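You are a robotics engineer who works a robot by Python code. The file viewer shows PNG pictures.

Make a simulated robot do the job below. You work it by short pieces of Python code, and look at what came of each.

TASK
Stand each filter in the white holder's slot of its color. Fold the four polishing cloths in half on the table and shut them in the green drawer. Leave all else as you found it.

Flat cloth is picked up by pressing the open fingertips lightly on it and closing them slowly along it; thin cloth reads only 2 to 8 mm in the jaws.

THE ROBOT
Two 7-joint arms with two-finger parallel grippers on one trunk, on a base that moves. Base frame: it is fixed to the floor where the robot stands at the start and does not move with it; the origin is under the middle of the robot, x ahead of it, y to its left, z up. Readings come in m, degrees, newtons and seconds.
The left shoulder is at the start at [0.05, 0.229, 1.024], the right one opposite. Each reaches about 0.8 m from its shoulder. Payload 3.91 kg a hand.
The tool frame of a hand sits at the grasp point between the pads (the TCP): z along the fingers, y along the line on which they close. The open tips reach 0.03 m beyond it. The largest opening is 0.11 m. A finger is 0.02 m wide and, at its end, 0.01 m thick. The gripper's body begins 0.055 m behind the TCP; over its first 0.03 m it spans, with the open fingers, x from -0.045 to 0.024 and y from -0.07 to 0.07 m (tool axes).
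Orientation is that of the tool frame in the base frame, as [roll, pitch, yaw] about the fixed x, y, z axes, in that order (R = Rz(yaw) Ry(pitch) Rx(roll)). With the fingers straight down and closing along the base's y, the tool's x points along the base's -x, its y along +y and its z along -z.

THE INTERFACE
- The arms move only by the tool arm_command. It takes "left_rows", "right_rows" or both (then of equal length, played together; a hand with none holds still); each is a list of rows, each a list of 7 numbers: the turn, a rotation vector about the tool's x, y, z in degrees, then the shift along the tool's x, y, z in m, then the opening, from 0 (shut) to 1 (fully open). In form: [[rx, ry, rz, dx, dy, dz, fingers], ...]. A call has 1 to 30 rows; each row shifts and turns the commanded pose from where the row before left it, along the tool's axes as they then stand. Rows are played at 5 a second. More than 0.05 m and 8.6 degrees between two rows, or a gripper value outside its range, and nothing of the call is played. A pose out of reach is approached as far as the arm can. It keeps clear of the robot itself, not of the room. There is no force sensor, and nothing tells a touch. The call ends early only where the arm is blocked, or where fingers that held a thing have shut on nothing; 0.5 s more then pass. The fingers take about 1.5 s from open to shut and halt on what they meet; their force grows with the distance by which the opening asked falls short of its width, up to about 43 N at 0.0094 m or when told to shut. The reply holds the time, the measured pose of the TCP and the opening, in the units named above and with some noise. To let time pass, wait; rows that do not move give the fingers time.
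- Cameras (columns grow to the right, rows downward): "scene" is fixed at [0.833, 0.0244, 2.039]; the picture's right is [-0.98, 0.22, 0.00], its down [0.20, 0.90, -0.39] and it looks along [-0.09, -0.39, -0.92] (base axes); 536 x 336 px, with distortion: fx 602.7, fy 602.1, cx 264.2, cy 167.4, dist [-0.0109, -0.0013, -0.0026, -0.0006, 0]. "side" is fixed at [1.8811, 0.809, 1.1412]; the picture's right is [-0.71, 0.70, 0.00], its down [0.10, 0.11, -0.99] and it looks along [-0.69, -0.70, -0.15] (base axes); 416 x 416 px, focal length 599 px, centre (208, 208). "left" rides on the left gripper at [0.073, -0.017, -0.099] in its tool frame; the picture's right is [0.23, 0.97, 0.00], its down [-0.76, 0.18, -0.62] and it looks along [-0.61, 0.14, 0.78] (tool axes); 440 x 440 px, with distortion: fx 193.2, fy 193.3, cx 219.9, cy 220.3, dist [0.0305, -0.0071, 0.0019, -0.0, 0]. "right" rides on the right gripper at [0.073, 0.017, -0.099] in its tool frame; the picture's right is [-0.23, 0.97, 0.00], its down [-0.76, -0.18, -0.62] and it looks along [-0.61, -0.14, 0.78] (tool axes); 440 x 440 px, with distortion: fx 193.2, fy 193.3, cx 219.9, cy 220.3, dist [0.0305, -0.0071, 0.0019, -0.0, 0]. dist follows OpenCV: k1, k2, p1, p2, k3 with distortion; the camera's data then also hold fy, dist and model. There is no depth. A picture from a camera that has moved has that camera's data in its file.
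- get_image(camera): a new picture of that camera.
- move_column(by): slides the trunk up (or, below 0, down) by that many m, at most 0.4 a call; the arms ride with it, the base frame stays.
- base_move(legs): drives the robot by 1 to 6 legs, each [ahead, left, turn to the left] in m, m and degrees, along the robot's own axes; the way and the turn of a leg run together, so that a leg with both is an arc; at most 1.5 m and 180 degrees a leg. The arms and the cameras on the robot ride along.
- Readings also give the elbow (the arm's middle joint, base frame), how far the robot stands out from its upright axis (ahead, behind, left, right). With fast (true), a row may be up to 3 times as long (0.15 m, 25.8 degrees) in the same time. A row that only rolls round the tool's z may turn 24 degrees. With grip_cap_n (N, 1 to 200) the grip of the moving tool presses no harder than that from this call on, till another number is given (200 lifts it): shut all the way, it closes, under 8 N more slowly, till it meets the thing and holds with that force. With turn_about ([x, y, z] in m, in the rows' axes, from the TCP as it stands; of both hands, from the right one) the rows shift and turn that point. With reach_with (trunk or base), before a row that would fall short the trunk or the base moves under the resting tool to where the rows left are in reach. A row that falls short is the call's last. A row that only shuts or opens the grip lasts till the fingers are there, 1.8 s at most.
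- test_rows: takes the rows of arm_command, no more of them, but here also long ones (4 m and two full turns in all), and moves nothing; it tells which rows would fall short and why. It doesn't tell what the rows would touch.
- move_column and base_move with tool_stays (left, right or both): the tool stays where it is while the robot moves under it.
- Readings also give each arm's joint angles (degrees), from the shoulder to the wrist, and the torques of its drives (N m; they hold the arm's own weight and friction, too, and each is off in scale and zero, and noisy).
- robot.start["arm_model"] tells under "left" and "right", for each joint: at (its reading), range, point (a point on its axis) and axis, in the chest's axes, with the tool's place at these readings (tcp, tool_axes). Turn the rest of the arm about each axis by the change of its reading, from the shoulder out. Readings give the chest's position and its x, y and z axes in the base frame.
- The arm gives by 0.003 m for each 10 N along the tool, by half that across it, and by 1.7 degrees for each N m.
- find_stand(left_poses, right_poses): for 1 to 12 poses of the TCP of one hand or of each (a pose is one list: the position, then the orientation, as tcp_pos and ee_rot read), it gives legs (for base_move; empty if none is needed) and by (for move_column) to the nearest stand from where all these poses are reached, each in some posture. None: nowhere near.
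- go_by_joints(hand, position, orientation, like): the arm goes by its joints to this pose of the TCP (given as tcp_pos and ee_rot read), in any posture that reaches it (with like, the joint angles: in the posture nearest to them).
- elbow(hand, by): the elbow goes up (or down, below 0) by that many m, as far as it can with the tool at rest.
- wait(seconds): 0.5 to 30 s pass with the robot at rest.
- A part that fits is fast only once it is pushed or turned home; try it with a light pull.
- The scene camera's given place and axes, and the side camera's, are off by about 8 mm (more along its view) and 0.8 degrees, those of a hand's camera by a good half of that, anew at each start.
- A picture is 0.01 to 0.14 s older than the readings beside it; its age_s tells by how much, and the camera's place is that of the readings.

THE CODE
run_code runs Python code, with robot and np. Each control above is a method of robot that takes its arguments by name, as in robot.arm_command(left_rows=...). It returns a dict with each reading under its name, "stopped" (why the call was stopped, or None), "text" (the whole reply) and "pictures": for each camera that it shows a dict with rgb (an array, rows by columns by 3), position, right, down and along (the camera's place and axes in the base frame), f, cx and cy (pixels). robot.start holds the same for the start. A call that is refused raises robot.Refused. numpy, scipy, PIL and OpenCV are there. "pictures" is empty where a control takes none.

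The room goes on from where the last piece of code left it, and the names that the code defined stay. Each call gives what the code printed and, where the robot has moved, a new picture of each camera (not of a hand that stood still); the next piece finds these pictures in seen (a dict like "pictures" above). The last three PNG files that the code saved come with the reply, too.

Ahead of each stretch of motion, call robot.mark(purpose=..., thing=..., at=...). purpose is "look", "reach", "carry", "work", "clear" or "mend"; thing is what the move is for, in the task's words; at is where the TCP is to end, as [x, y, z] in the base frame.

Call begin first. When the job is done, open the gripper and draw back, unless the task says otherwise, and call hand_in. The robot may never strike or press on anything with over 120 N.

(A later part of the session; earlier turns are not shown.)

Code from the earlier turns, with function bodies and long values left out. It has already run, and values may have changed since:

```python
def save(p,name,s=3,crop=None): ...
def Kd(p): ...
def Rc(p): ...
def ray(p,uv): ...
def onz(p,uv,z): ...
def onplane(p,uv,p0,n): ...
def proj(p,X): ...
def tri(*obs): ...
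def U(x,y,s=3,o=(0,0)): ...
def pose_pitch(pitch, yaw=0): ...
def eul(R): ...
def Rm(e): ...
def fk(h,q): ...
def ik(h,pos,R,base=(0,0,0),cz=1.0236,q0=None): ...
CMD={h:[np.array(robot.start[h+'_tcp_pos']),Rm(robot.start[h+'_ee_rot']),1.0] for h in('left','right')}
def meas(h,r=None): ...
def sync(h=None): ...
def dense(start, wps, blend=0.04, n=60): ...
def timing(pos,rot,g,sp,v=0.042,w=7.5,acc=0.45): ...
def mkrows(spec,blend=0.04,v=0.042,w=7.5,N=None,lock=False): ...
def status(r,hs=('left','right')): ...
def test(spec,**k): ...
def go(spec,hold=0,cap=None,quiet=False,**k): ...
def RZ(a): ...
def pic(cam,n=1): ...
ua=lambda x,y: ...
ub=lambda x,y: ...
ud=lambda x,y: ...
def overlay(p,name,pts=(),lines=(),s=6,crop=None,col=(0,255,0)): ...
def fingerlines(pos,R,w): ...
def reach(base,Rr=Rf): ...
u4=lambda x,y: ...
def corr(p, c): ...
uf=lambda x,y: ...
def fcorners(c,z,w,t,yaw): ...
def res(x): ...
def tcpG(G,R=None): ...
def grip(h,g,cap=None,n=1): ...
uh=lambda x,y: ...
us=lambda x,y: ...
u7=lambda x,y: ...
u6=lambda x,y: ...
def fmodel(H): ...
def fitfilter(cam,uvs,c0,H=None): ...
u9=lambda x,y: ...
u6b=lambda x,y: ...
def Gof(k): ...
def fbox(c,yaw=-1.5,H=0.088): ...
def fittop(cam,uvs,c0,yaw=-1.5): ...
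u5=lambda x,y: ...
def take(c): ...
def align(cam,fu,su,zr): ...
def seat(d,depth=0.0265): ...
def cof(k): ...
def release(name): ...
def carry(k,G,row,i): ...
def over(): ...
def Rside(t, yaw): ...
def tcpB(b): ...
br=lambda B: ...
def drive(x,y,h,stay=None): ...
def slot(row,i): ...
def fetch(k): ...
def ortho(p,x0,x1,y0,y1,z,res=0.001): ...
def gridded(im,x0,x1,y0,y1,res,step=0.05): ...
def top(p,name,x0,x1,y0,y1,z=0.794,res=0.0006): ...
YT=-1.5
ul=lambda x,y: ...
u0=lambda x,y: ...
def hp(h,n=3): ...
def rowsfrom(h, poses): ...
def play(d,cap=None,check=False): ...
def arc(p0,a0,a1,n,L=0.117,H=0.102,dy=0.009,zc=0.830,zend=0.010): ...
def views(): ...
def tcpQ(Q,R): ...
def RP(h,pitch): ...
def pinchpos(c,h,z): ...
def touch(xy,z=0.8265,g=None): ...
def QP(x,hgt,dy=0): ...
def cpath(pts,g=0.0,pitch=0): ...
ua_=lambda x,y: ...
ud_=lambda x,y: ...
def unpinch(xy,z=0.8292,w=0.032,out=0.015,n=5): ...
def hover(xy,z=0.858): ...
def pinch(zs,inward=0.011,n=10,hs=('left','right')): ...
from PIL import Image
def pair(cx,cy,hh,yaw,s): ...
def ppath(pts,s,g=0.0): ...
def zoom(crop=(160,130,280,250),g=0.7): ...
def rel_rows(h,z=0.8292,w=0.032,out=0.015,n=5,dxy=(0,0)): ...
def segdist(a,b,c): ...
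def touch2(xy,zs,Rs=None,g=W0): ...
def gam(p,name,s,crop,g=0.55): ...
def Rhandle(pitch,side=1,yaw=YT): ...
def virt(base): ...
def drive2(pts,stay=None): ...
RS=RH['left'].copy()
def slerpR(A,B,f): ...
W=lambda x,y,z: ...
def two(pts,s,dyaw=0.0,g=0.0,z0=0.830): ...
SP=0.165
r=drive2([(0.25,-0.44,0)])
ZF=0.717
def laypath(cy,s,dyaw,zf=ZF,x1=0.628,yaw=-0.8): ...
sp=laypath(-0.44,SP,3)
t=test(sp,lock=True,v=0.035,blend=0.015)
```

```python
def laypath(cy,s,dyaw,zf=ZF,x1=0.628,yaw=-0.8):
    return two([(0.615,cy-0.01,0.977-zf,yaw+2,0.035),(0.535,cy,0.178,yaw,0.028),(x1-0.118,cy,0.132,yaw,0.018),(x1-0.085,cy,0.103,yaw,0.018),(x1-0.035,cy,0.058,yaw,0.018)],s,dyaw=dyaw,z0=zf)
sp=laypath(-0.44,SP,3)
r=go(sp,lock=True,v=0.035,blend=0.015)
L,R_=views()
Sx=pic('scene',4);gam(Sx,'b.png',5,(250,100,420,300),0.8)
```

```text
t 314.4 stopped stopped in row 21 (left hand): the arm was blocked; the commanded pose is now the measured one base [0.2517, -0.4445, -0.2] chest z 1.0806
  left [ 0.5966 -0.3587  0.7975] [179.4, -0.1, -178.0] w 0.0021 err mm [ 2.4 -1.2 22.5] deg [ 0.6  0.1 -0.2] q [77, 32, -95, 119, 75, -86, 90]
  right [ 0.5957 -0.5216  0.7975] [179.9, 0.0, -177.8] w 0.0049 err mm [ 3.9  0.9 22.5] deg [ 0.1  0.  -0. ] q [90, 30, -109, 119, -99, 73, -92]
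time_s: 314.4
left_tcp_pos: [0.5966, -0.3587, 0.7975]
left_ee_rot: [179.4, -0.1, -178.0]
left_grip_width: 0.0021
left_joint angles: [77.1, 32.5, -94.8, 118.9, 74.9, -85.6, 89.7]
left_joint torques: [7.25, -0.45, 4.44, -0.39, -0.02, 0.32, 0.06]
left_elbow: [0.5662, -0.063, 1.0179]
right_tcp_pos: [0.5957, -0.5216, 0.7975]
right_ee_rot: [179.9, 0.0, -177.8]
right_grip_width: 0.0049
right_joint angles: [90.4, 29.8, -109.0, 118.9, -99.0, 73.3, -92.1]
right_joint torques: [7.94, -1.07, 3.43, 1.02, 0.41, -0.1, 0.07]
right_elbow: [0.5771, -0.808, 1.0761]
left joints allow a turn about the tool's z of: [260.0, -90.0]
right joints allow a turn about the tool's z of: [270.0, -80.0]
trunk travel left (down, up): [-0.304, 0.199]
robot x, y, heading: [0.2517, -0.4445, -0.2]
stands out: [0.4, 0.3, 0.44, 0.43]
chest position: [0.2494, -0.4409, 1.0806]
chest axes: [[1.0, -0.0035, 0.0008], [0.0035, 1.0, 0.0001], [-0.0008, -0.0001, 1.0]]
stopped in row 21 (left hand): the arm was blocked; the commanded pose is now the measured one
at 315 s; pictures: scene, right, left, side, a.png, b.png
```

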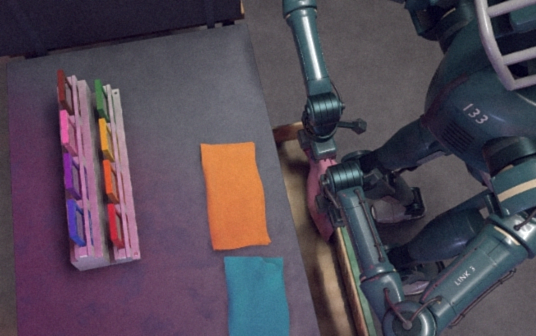

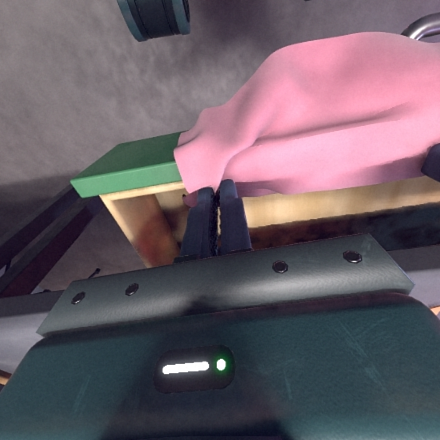

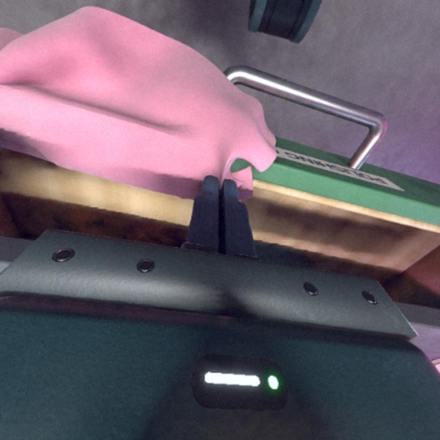

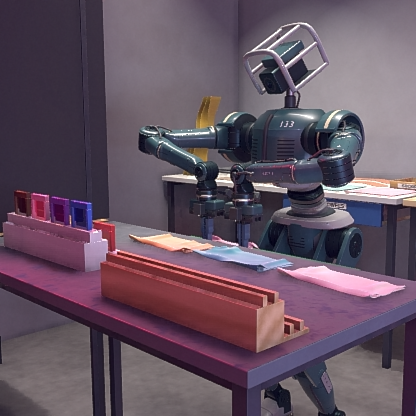

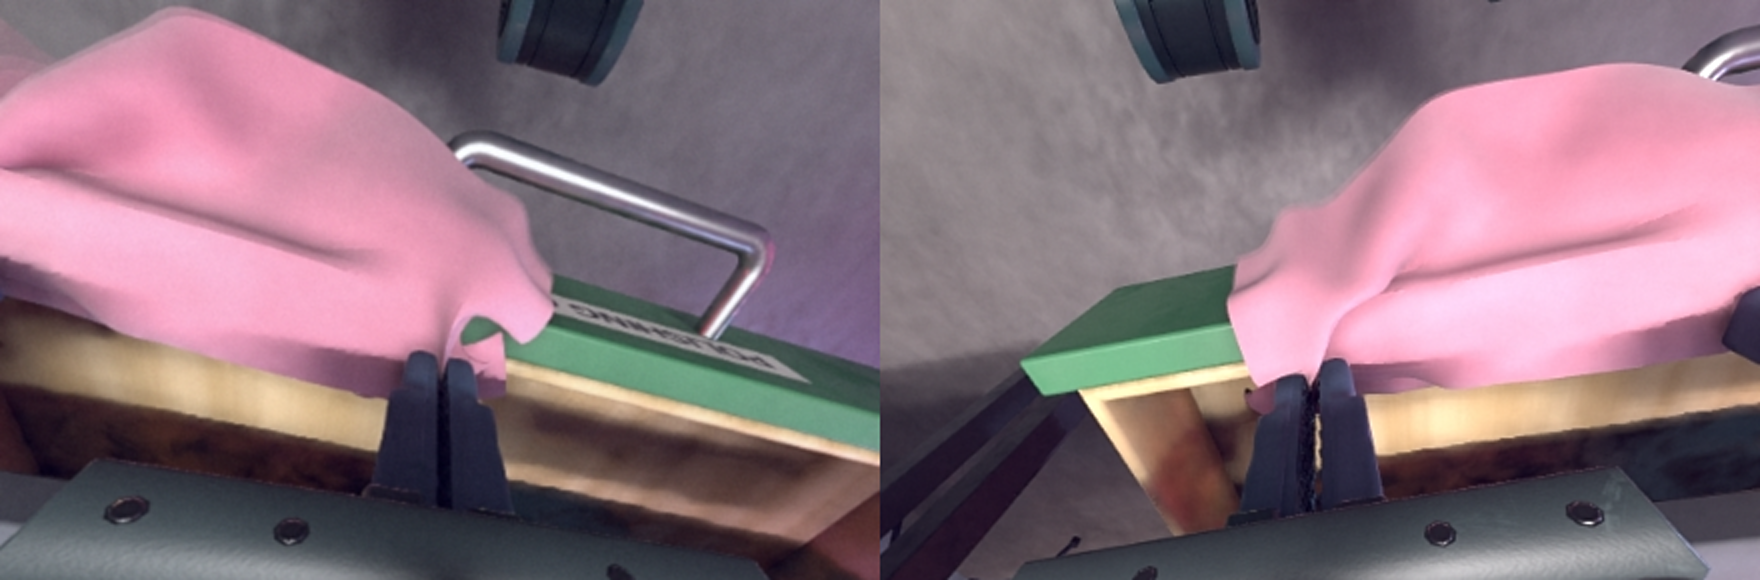

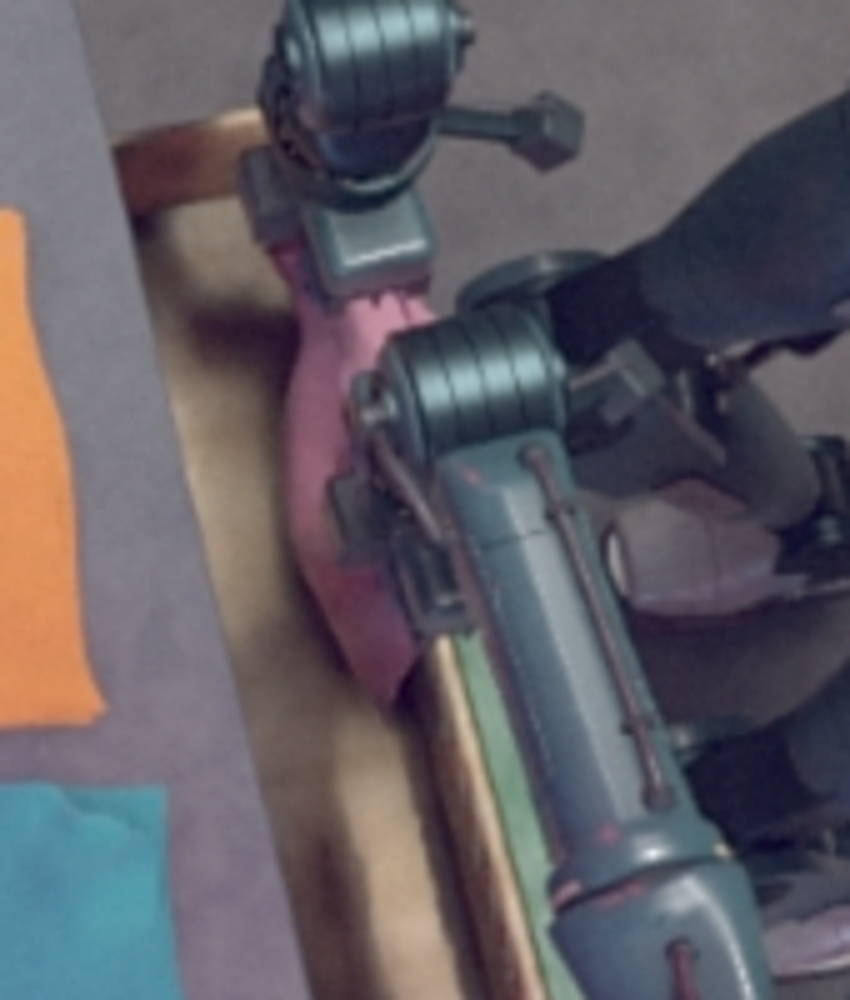

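```python
for nm,uv in (('t285',(358,108)),('t297-309',(323,114))): print(nm,np.round(onz(Sx,uv,0.76),3))
top(Sx,'c.png',0.40,0.80,-0.72,-0.05,z=0.76,res=0.0006)
for nm,p_,uv,z in [('R front outer top corner',R_,((1022-880)/2,360/2),0.763),('R front inner top corner',R_,((1042-880)/2,394/2),0.763),('R wood inner',R_,((1240-880)/2,378/2),0.757),
   ('L outer top',L,(800/2,395/2),0.763),('L green inner',L,(800/2,440/2),0.763),('L wood inner',L,(800/2,448/2),0.757),('L bar',L,(620/2,200/2),0.7135)]:
    print(nm,np.round(onz(p_,uv,z),4))
sd=pic('side',5);gam(sd,'b.png',8,(180,180,310,280),0.8)
print(CMD)
```

```text
t285 [ 0.458 -0.614  0.76 ]
t297-309 [ 0.545 -0.617  0.76 ]
R front outer top corner [ 0.5654 -0.6278  0.763 ]
R front inner top corner [ 0.5801 -0.6301  0.763 ]
R wood inner [ 0.5917 -0.5526  0.757 ]
L outer top [ 0.5701 -0.2174  0.763 ]
L green inner [ 0.5887 -0.199   0.763 ]
L wood inner [ 0.5954 -0.187   0.757 ]
L bar [ 0.53   -0.3001  0.7135]
{'left': [array([ 0.5966, -0.3587,  0.7975]), array([[-0.9994, -0.0349, -0.0021],
       [-0.0349,  0.9993,  0.0104],
       [ 0.0017,  0.0105, -0.9999]]), 0.0], 'right': [array([ 0.5957, -0.5216,  0.7975]), array([[-0.9993, -0.0384, -0.0001],
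       [-0.0384,  0.9993,  0.0017],
       [ 0.    ,  0.0017, -1.    ]]), 0.0]}
at 315 s; pictures: c.png, b.png
```

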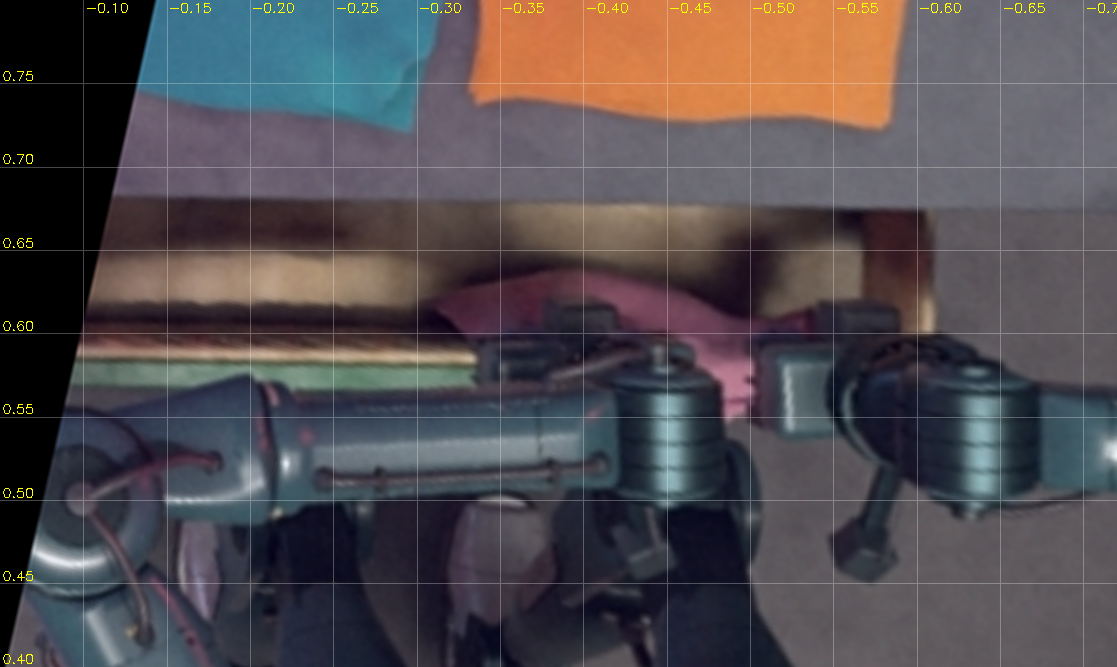

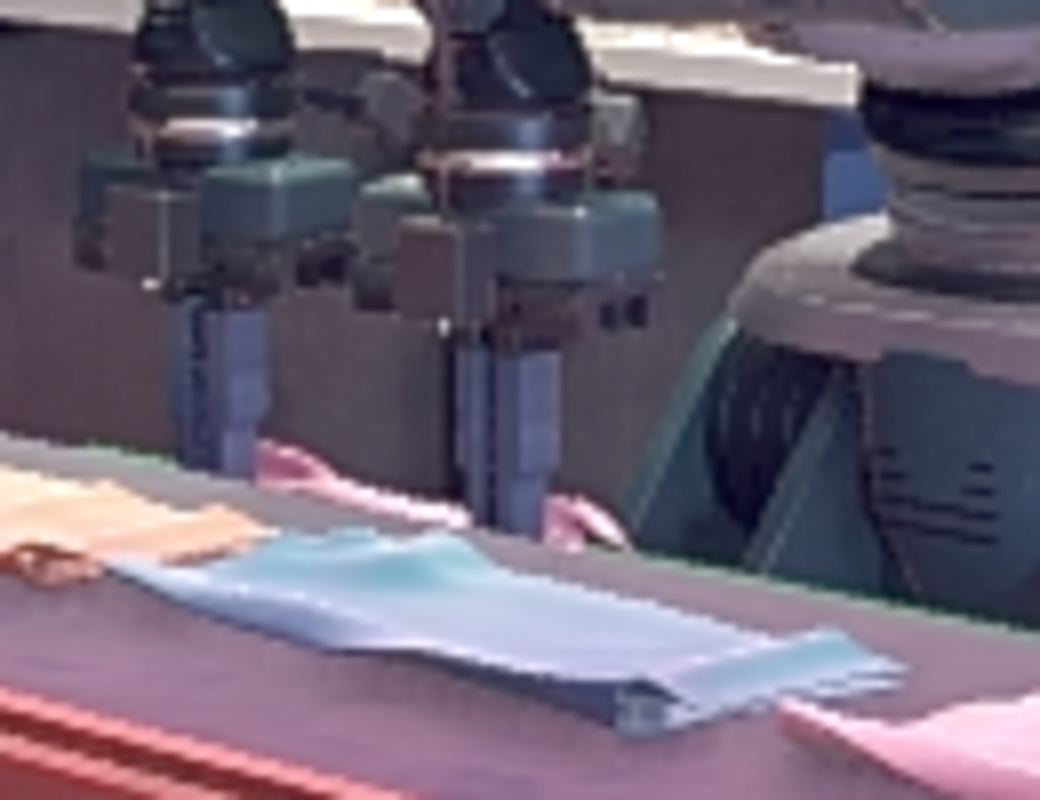

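```python
robot.mark(purpose='mend',thing='green drawer',at=[0.502,-0.358,0.775])
cy=-0.44
sp=two([(0.597,cy,0.087,-0.8,0.007),(0.613,cy,0.087,-0.8,0.010),(0.613,cy,0.058,-0.8,0.010),(0.595,cy,0.058,-0.8,0.007),(0.52,cy+0.0005,0.058,-0.8,0.016),(0.502,cy+0.0005,0.058,-0.8,0.007)],SP,dyaw=3,z0=ZF)
t=test(sp,lock=True,blend=0.004)
if 'every row is in reach' in t['text']:
    s1={h:v[:4] for h,v in sp.items()}
    r=go(s1,lock=True,blend=0.004)
    L,R_=views()
```

```text
16 rows: every row is in reach
t 317.2 stopped None base [0.2515, -0.4446, -0.2] chest z 1.0824
  left [ 0.595  -0.3576  0.7731] [-180.0, 0.3, -178.1] w 0.0021 err mm [-1.2 -0.1 -1.9] deg [ 0.  -0.3 -0.3] q [74, 33, -96, 118, 70, -83, 89]
  right [ 0.5926 -0.5229  0.7738] [-179.9, -0.2, -177.7] w 0.0049 err mm [-1.2 -0.4 -1.2] deg [-0.1  0.2  0.1] q [87, 29, -111, 118, -103, 72, -92]
at 318 s; pictures: scene, right, left, side, a.png
```

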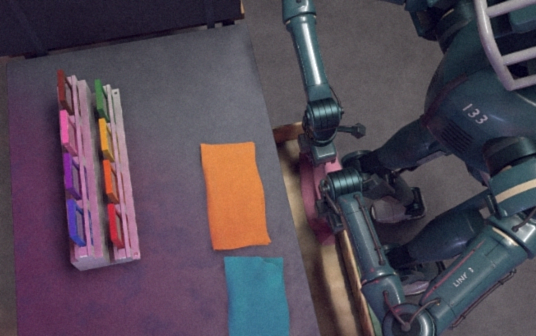

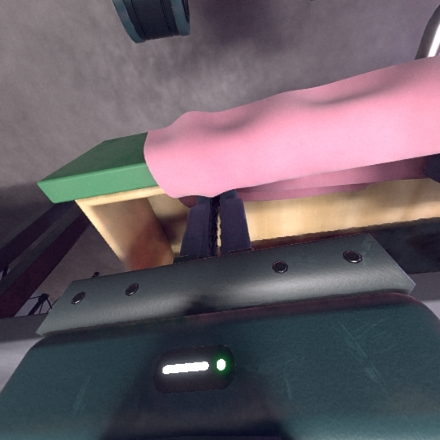

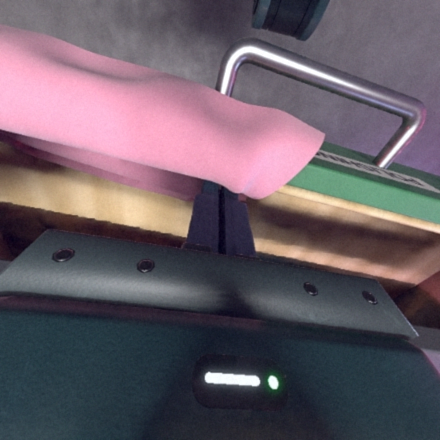

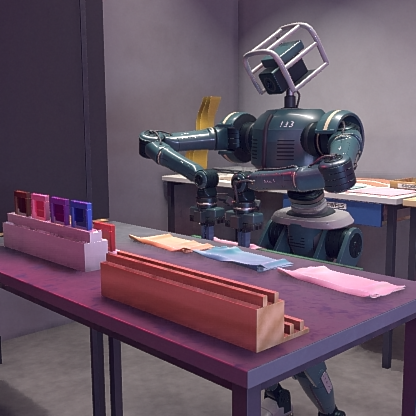

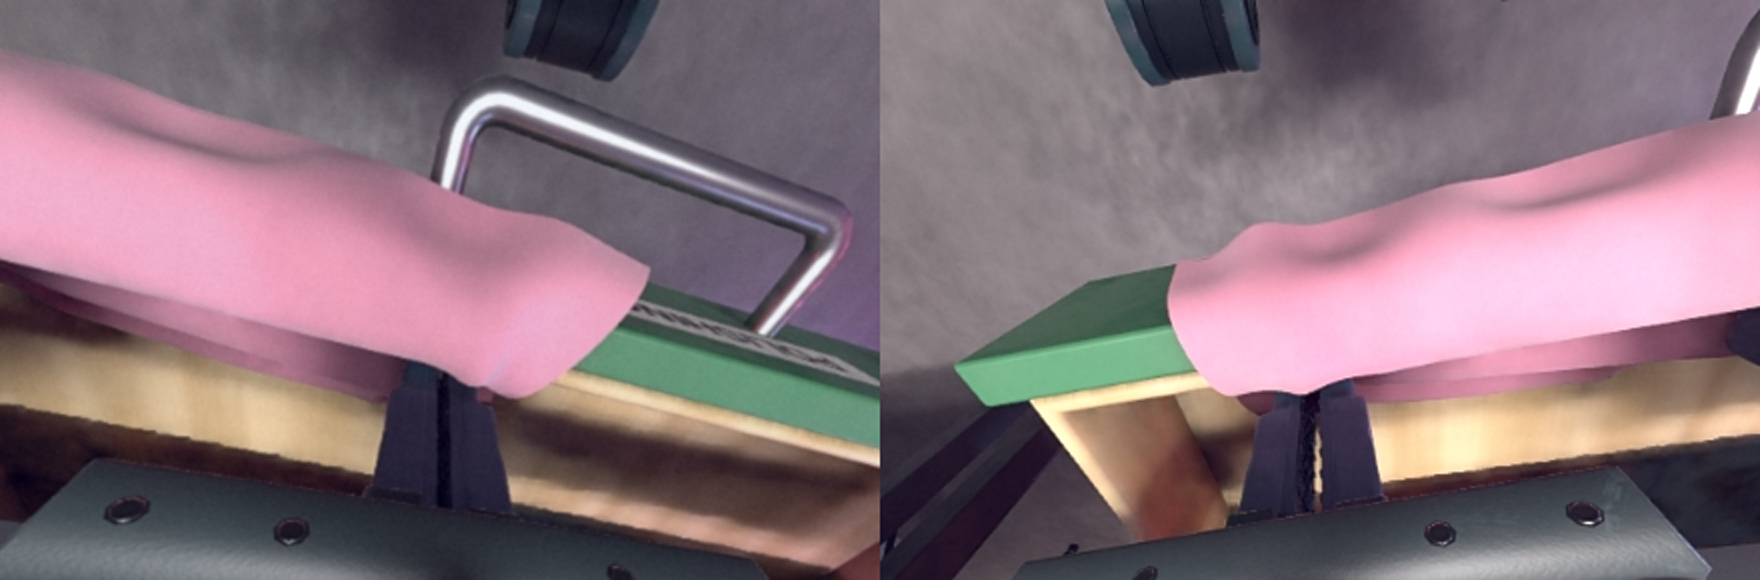

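```python
xo=onz(R_,((955-880)/2,366/2),0.763);print('front corner',xo)
need=xo[0]-0.458;print(need)
xe=0.595-need
sp=two([(xe+0.018,cy+0.0005,0.058,-0.8,0.015),(xe,cy+0.0005,0.058,-0.8,0.006)],SP,dyaw=3,z0=ZF)
t=test(sp,lock=True,blend=0.004)
if 'every row is in reach' in t['text'] and 0.07<need<0.11:
    r=go(sp,lock=True,blend=0.004)
    L,R_=views()
    Sx=pic('scene',4);top(Sx,'c.png',0.40,0.80,-0.72,-0.05,z=0.76,res=0.0006)
```

```text
front corner [ 0.5525 -0.6281  0.763 ]
0.09454806746139705
9 rows: every row is in reach
t 319.8 stopped None base [0.2515, -0.4446, -0.2] chest z 1.0842
  left [ 0.5007 -0.358   0.7728] [-180.0, 0.2, -178.1] w 0.0021 err mm [-0.9 -1.  -2.2] deg [ 0.  -0.2 -0.3] q [70, 32, -101, 134, 63, -87, 106]
  right [ 0.498  -0.5228  0.774 ] [179.9, 0.0, -177.8] w 0.0049 err mm [-1.3 -0.8 -1. ] deg [ 0.1  0.  -0. ] q [84, 28, -114, 134, -112, 75, -72]
at 320 s; pictures: scene, right, left, side, a.png, c.png
```

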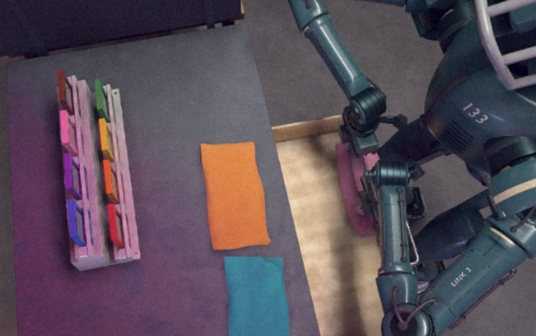

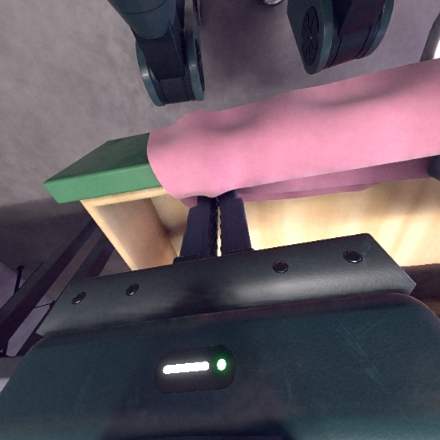

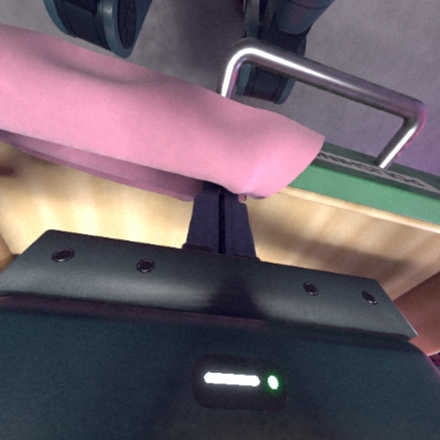

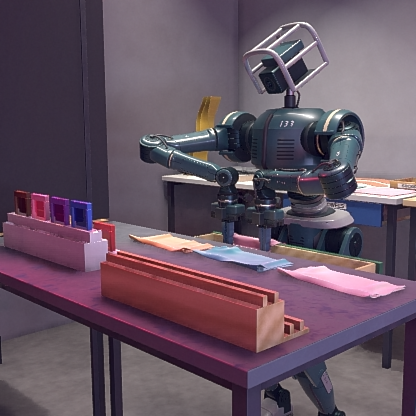

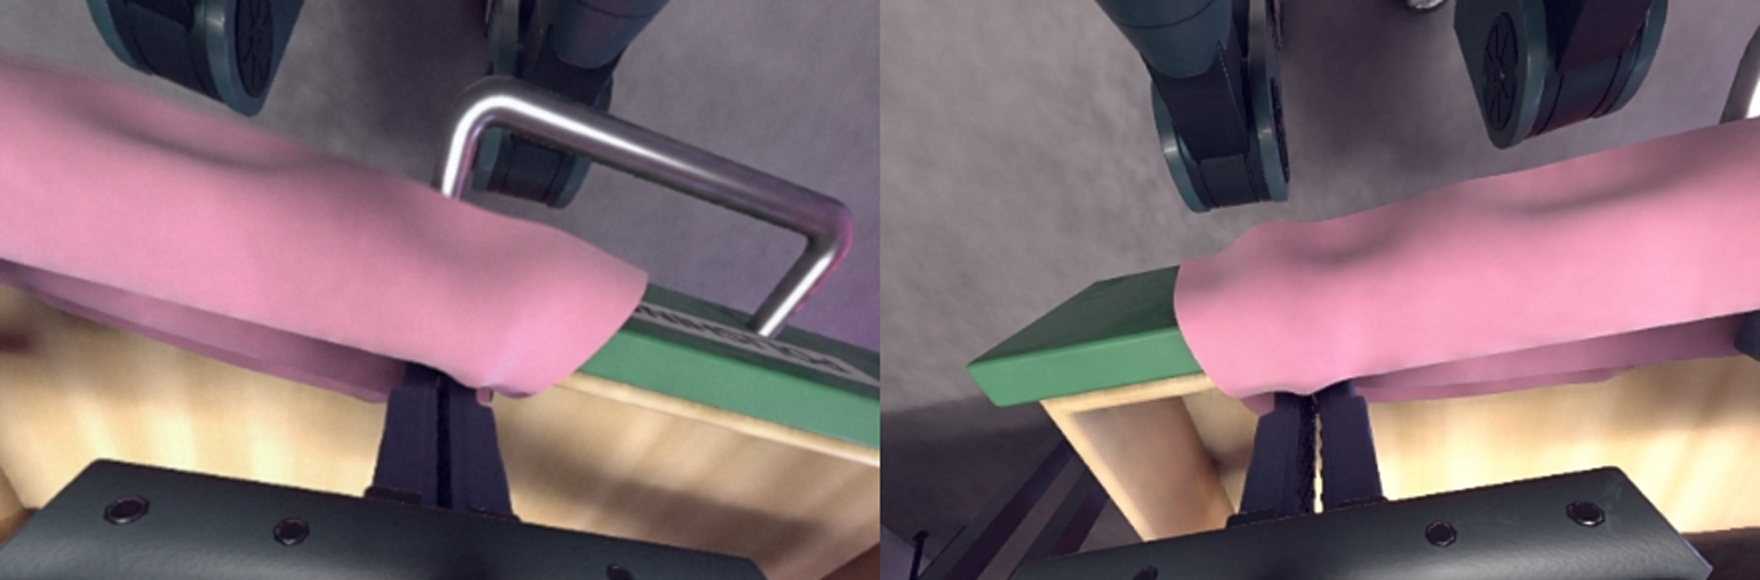

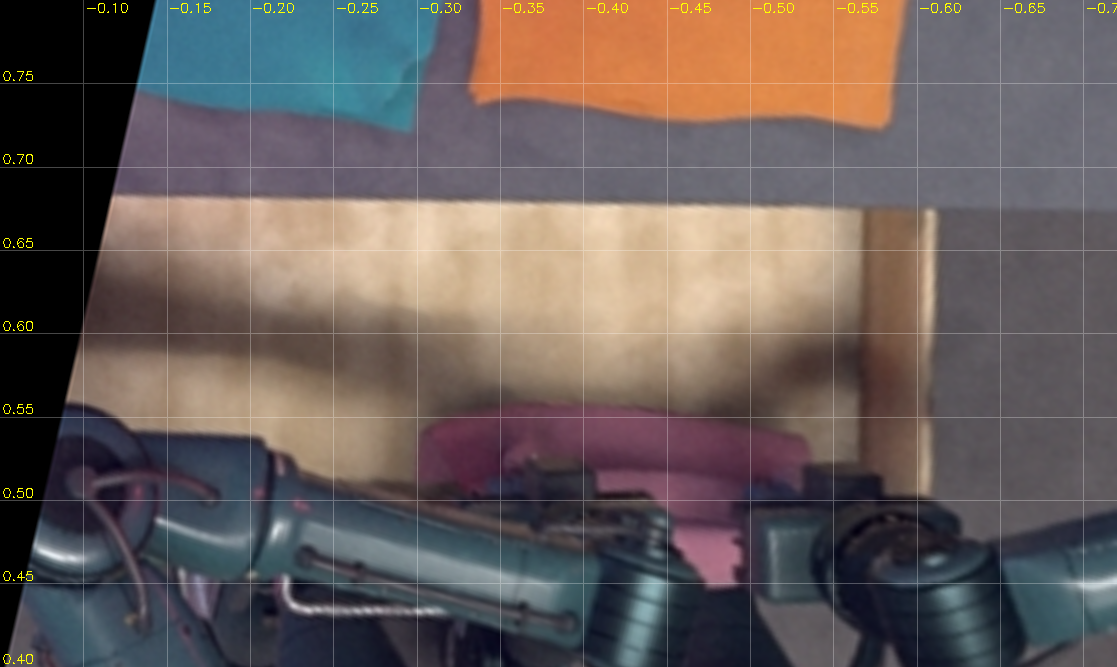

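```python
robot.mark(purpose='carry',thing='right pink polishing cloth',at=[0.628,-0.358,0.72])
sp=two([(0.508,cy,0.066,-0.8,0.008),(0.514,cy,0.136,-0.8,0.018)],SP,dyaw=3,z0=ZF)
t=test(sp,lock=True,blend=0.006)
if 'every row is in reach' in t['text']:
    r=go(sp,lock=True,blend=0.006)
    L,R_=views()
    Sx=pic('scene',4);top(Sx,'c.png',0.40,0.80,-0.72,-0.05,z=0.69,res=0.0006)
    sd=pic('side',5);gam(sd,'b.png',8,(190,170,320,270),0.8)
```

```text
6 rows: every row is in reach
t 321.6 stopped None base [0.2515, -0.4446, -0.2] chest z 1.0846
  left [ 0.5139 -0.3579  0.8511] [-179.8, 0.1, -178.0] w 0.0021 err mm [-1.3 -0.4 -1.9] deg [-0.2 -0.1 -0.2] q [79, 33, -91, 137, 79, -92, 106]
  right [ 0.5111 -0.5234  0.8515] [-179.8, -0.3, -177.7] w 0.0049 err mm [-1.7 -0.9 -1.5] deg [-0.2  0.3  0.1] q [95, 30, -104, 137, -96, 79, -76]
at 323 s; pictures: scene, right, left, side, a.png, c.png, b.png
```

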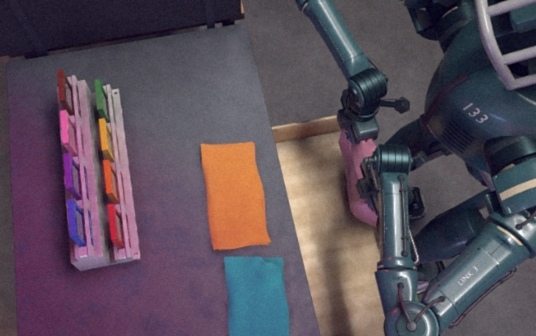

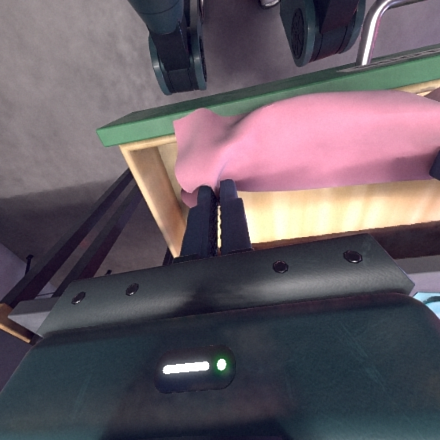

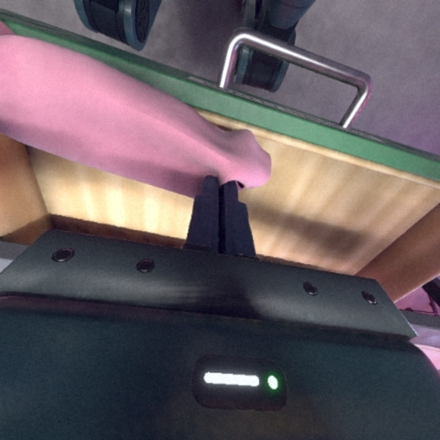

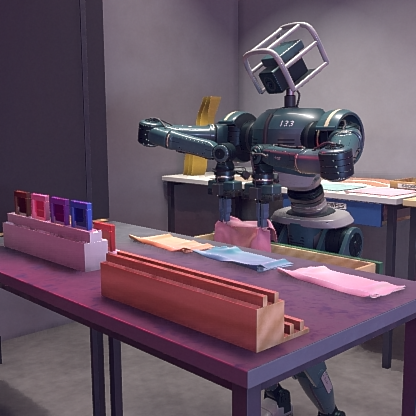

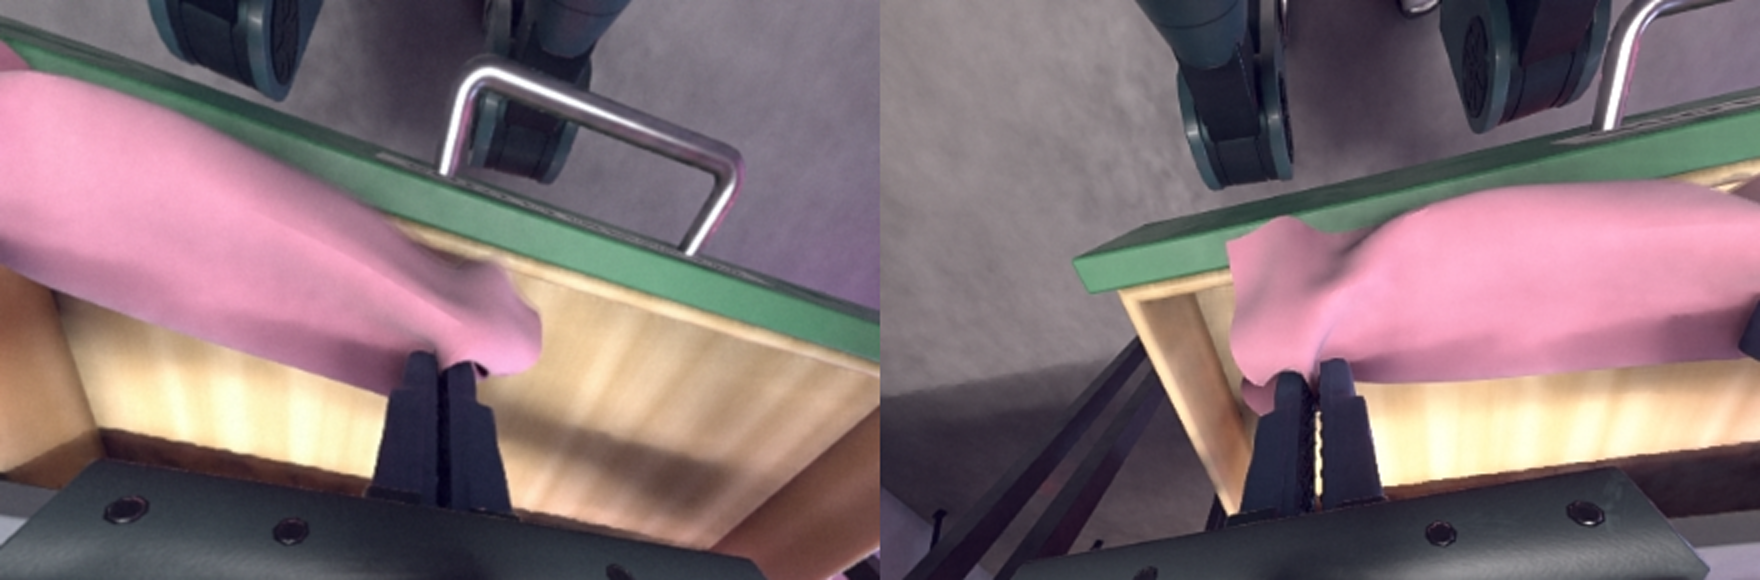

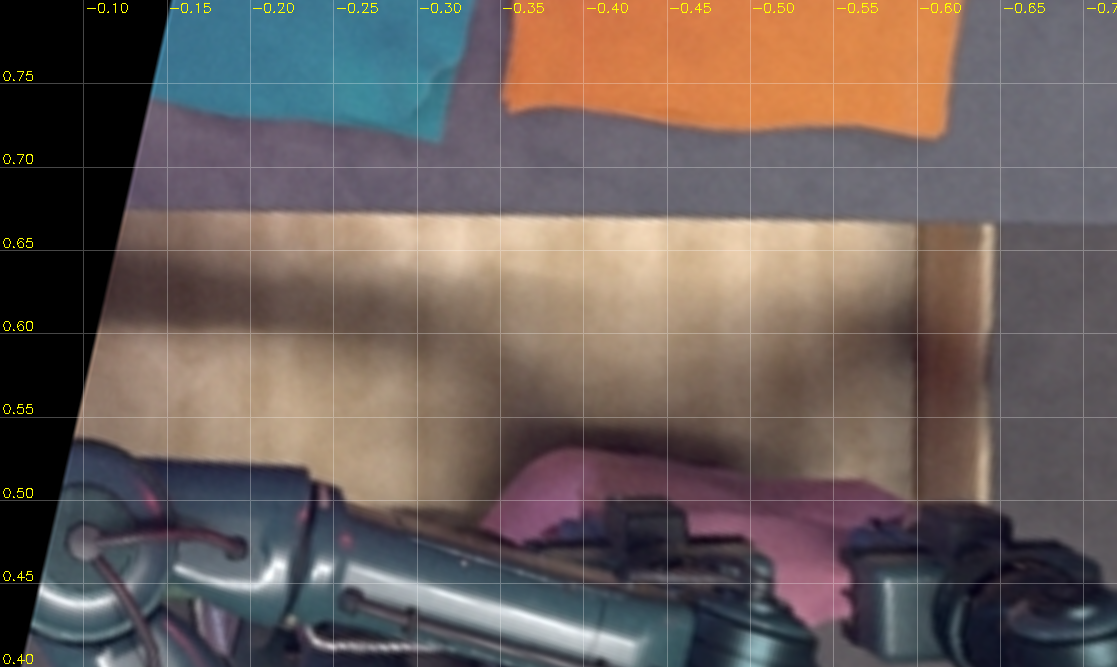

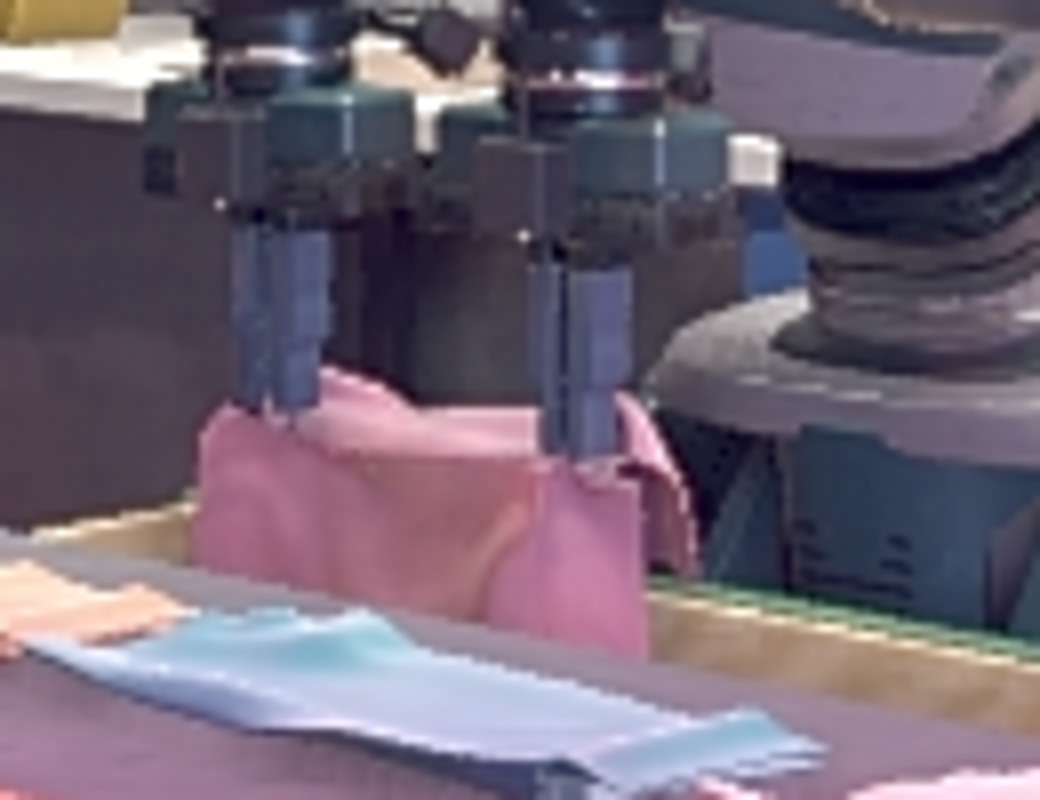

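```python
sp=two([(0.528,cy,0.124,-0.8,0.012),(0.556,cy,0.102,-0.8,0.016),(0.597,cy,0.062,-0.8,0.016),(0.616,cy,0.038,-0.8,0.012)],SP,dyaw=2,z0=ZF)
r=go(sp,lock=True,blend=0.008)
L,R_=views()
Sx=pic('scene',4);top(Sx,'c.png',0.40,0.80,-0.72,-0.05,z=0.69,res=0.0006)
```

```text
t 325.4 stopped None base [0.2515, -0.4446, -0.2] chest z 1.0847
  left [ 0.6165 -0.3577  0.752 ] [180.0, 0.1, -178.9] w 0.0021 err mm [-0.7 -0.2 -3. ] deg [ 0.  -0.1 -0.1] q [71, 32, -96, 112, 69, -81, 84]
  right [ 0.6136 -0.5228  0.753 ] [-179.7, -0.1, -178.4] w 0.0049 err mm [-1.2 -0.3 -2. ] deg [-0.3  0.1  0.4] q [84, 28, -111, 112, -104, 71, -95]
at 326 s; pictures: scene, right, left, side, a.png, c.png
```

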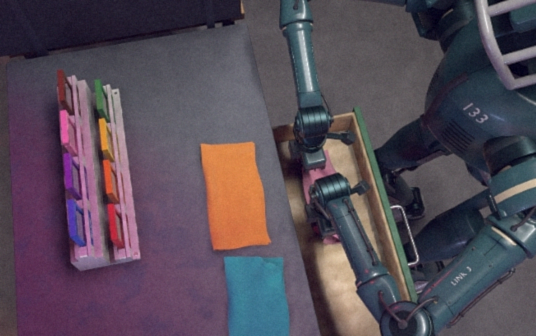

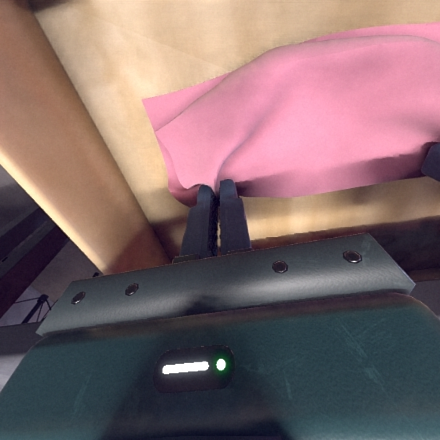

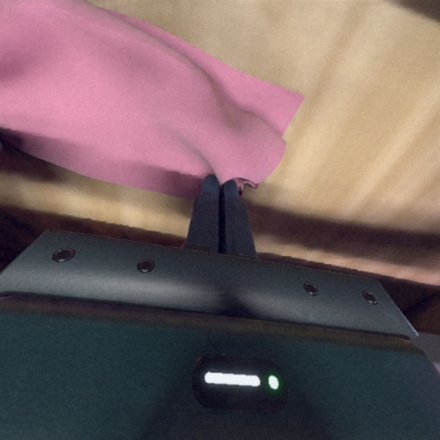

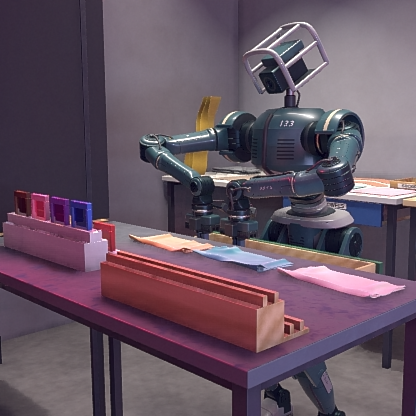

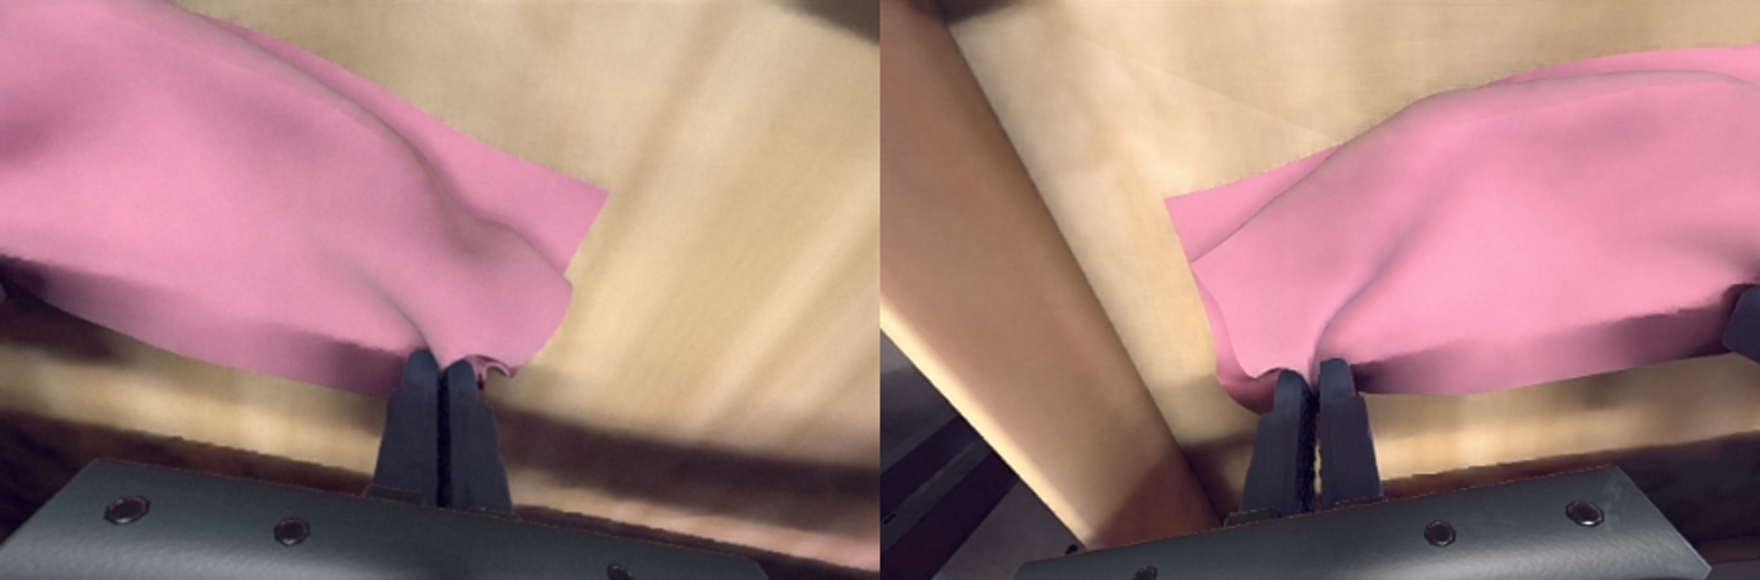

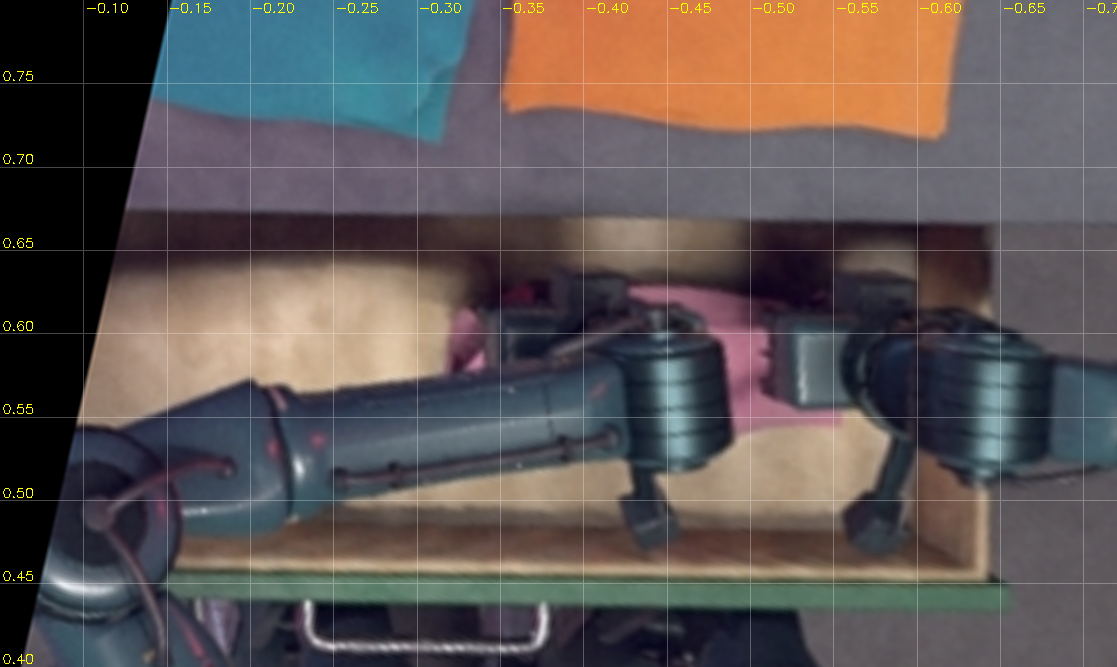

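```python
a=hp('left',6);b=hp('right',6)
top(a,'a.png',0.48,0.68,-0.52,-0.26,z=0.687,res=0.00025);top(b,'b.png',0.48,0.68,-0.62,-0.36,z=0.687,res=0.00025)
A=Image.fromarray(a['rgb'].astype(np.uint8)).crop((60,0,330,210)).resize((810,630),Image.BICUBIC)
B=Image.fromarray(b['rgb'].astype(np.uint8)).crop((130,0,400,210)).resize((810,630),Image.BICUBIC)
im=np.hstack([np.array(A),np.array(B)]).astype(float)
gch=im[...,1];im2=np.clip((gch-60)/(190-60),0,1)*255
Image.fromarray(im2.astype(np.uint8)).save('c.png')
for z in (0.68,0.687,0.695): print(z,np.round(onz(a,(303.5,95.5),z),4),np.round(onz(b,(143,100),z),4))
```

```text
0.68 [ 0.5495 -0.3103  0.68  ] [ 0.5475 -0.5667  0.68  ]
0.687 [ 0.5494 -0.3129  0.687 ] [ 0.5471 -0.5642  0.687 ]
0.695 [ 0.5492 -0.316   0.695 ] [ 0.5467 -0.5613  0.695 ]
at 326 s; pictures: a.png, b.png, c.png
```

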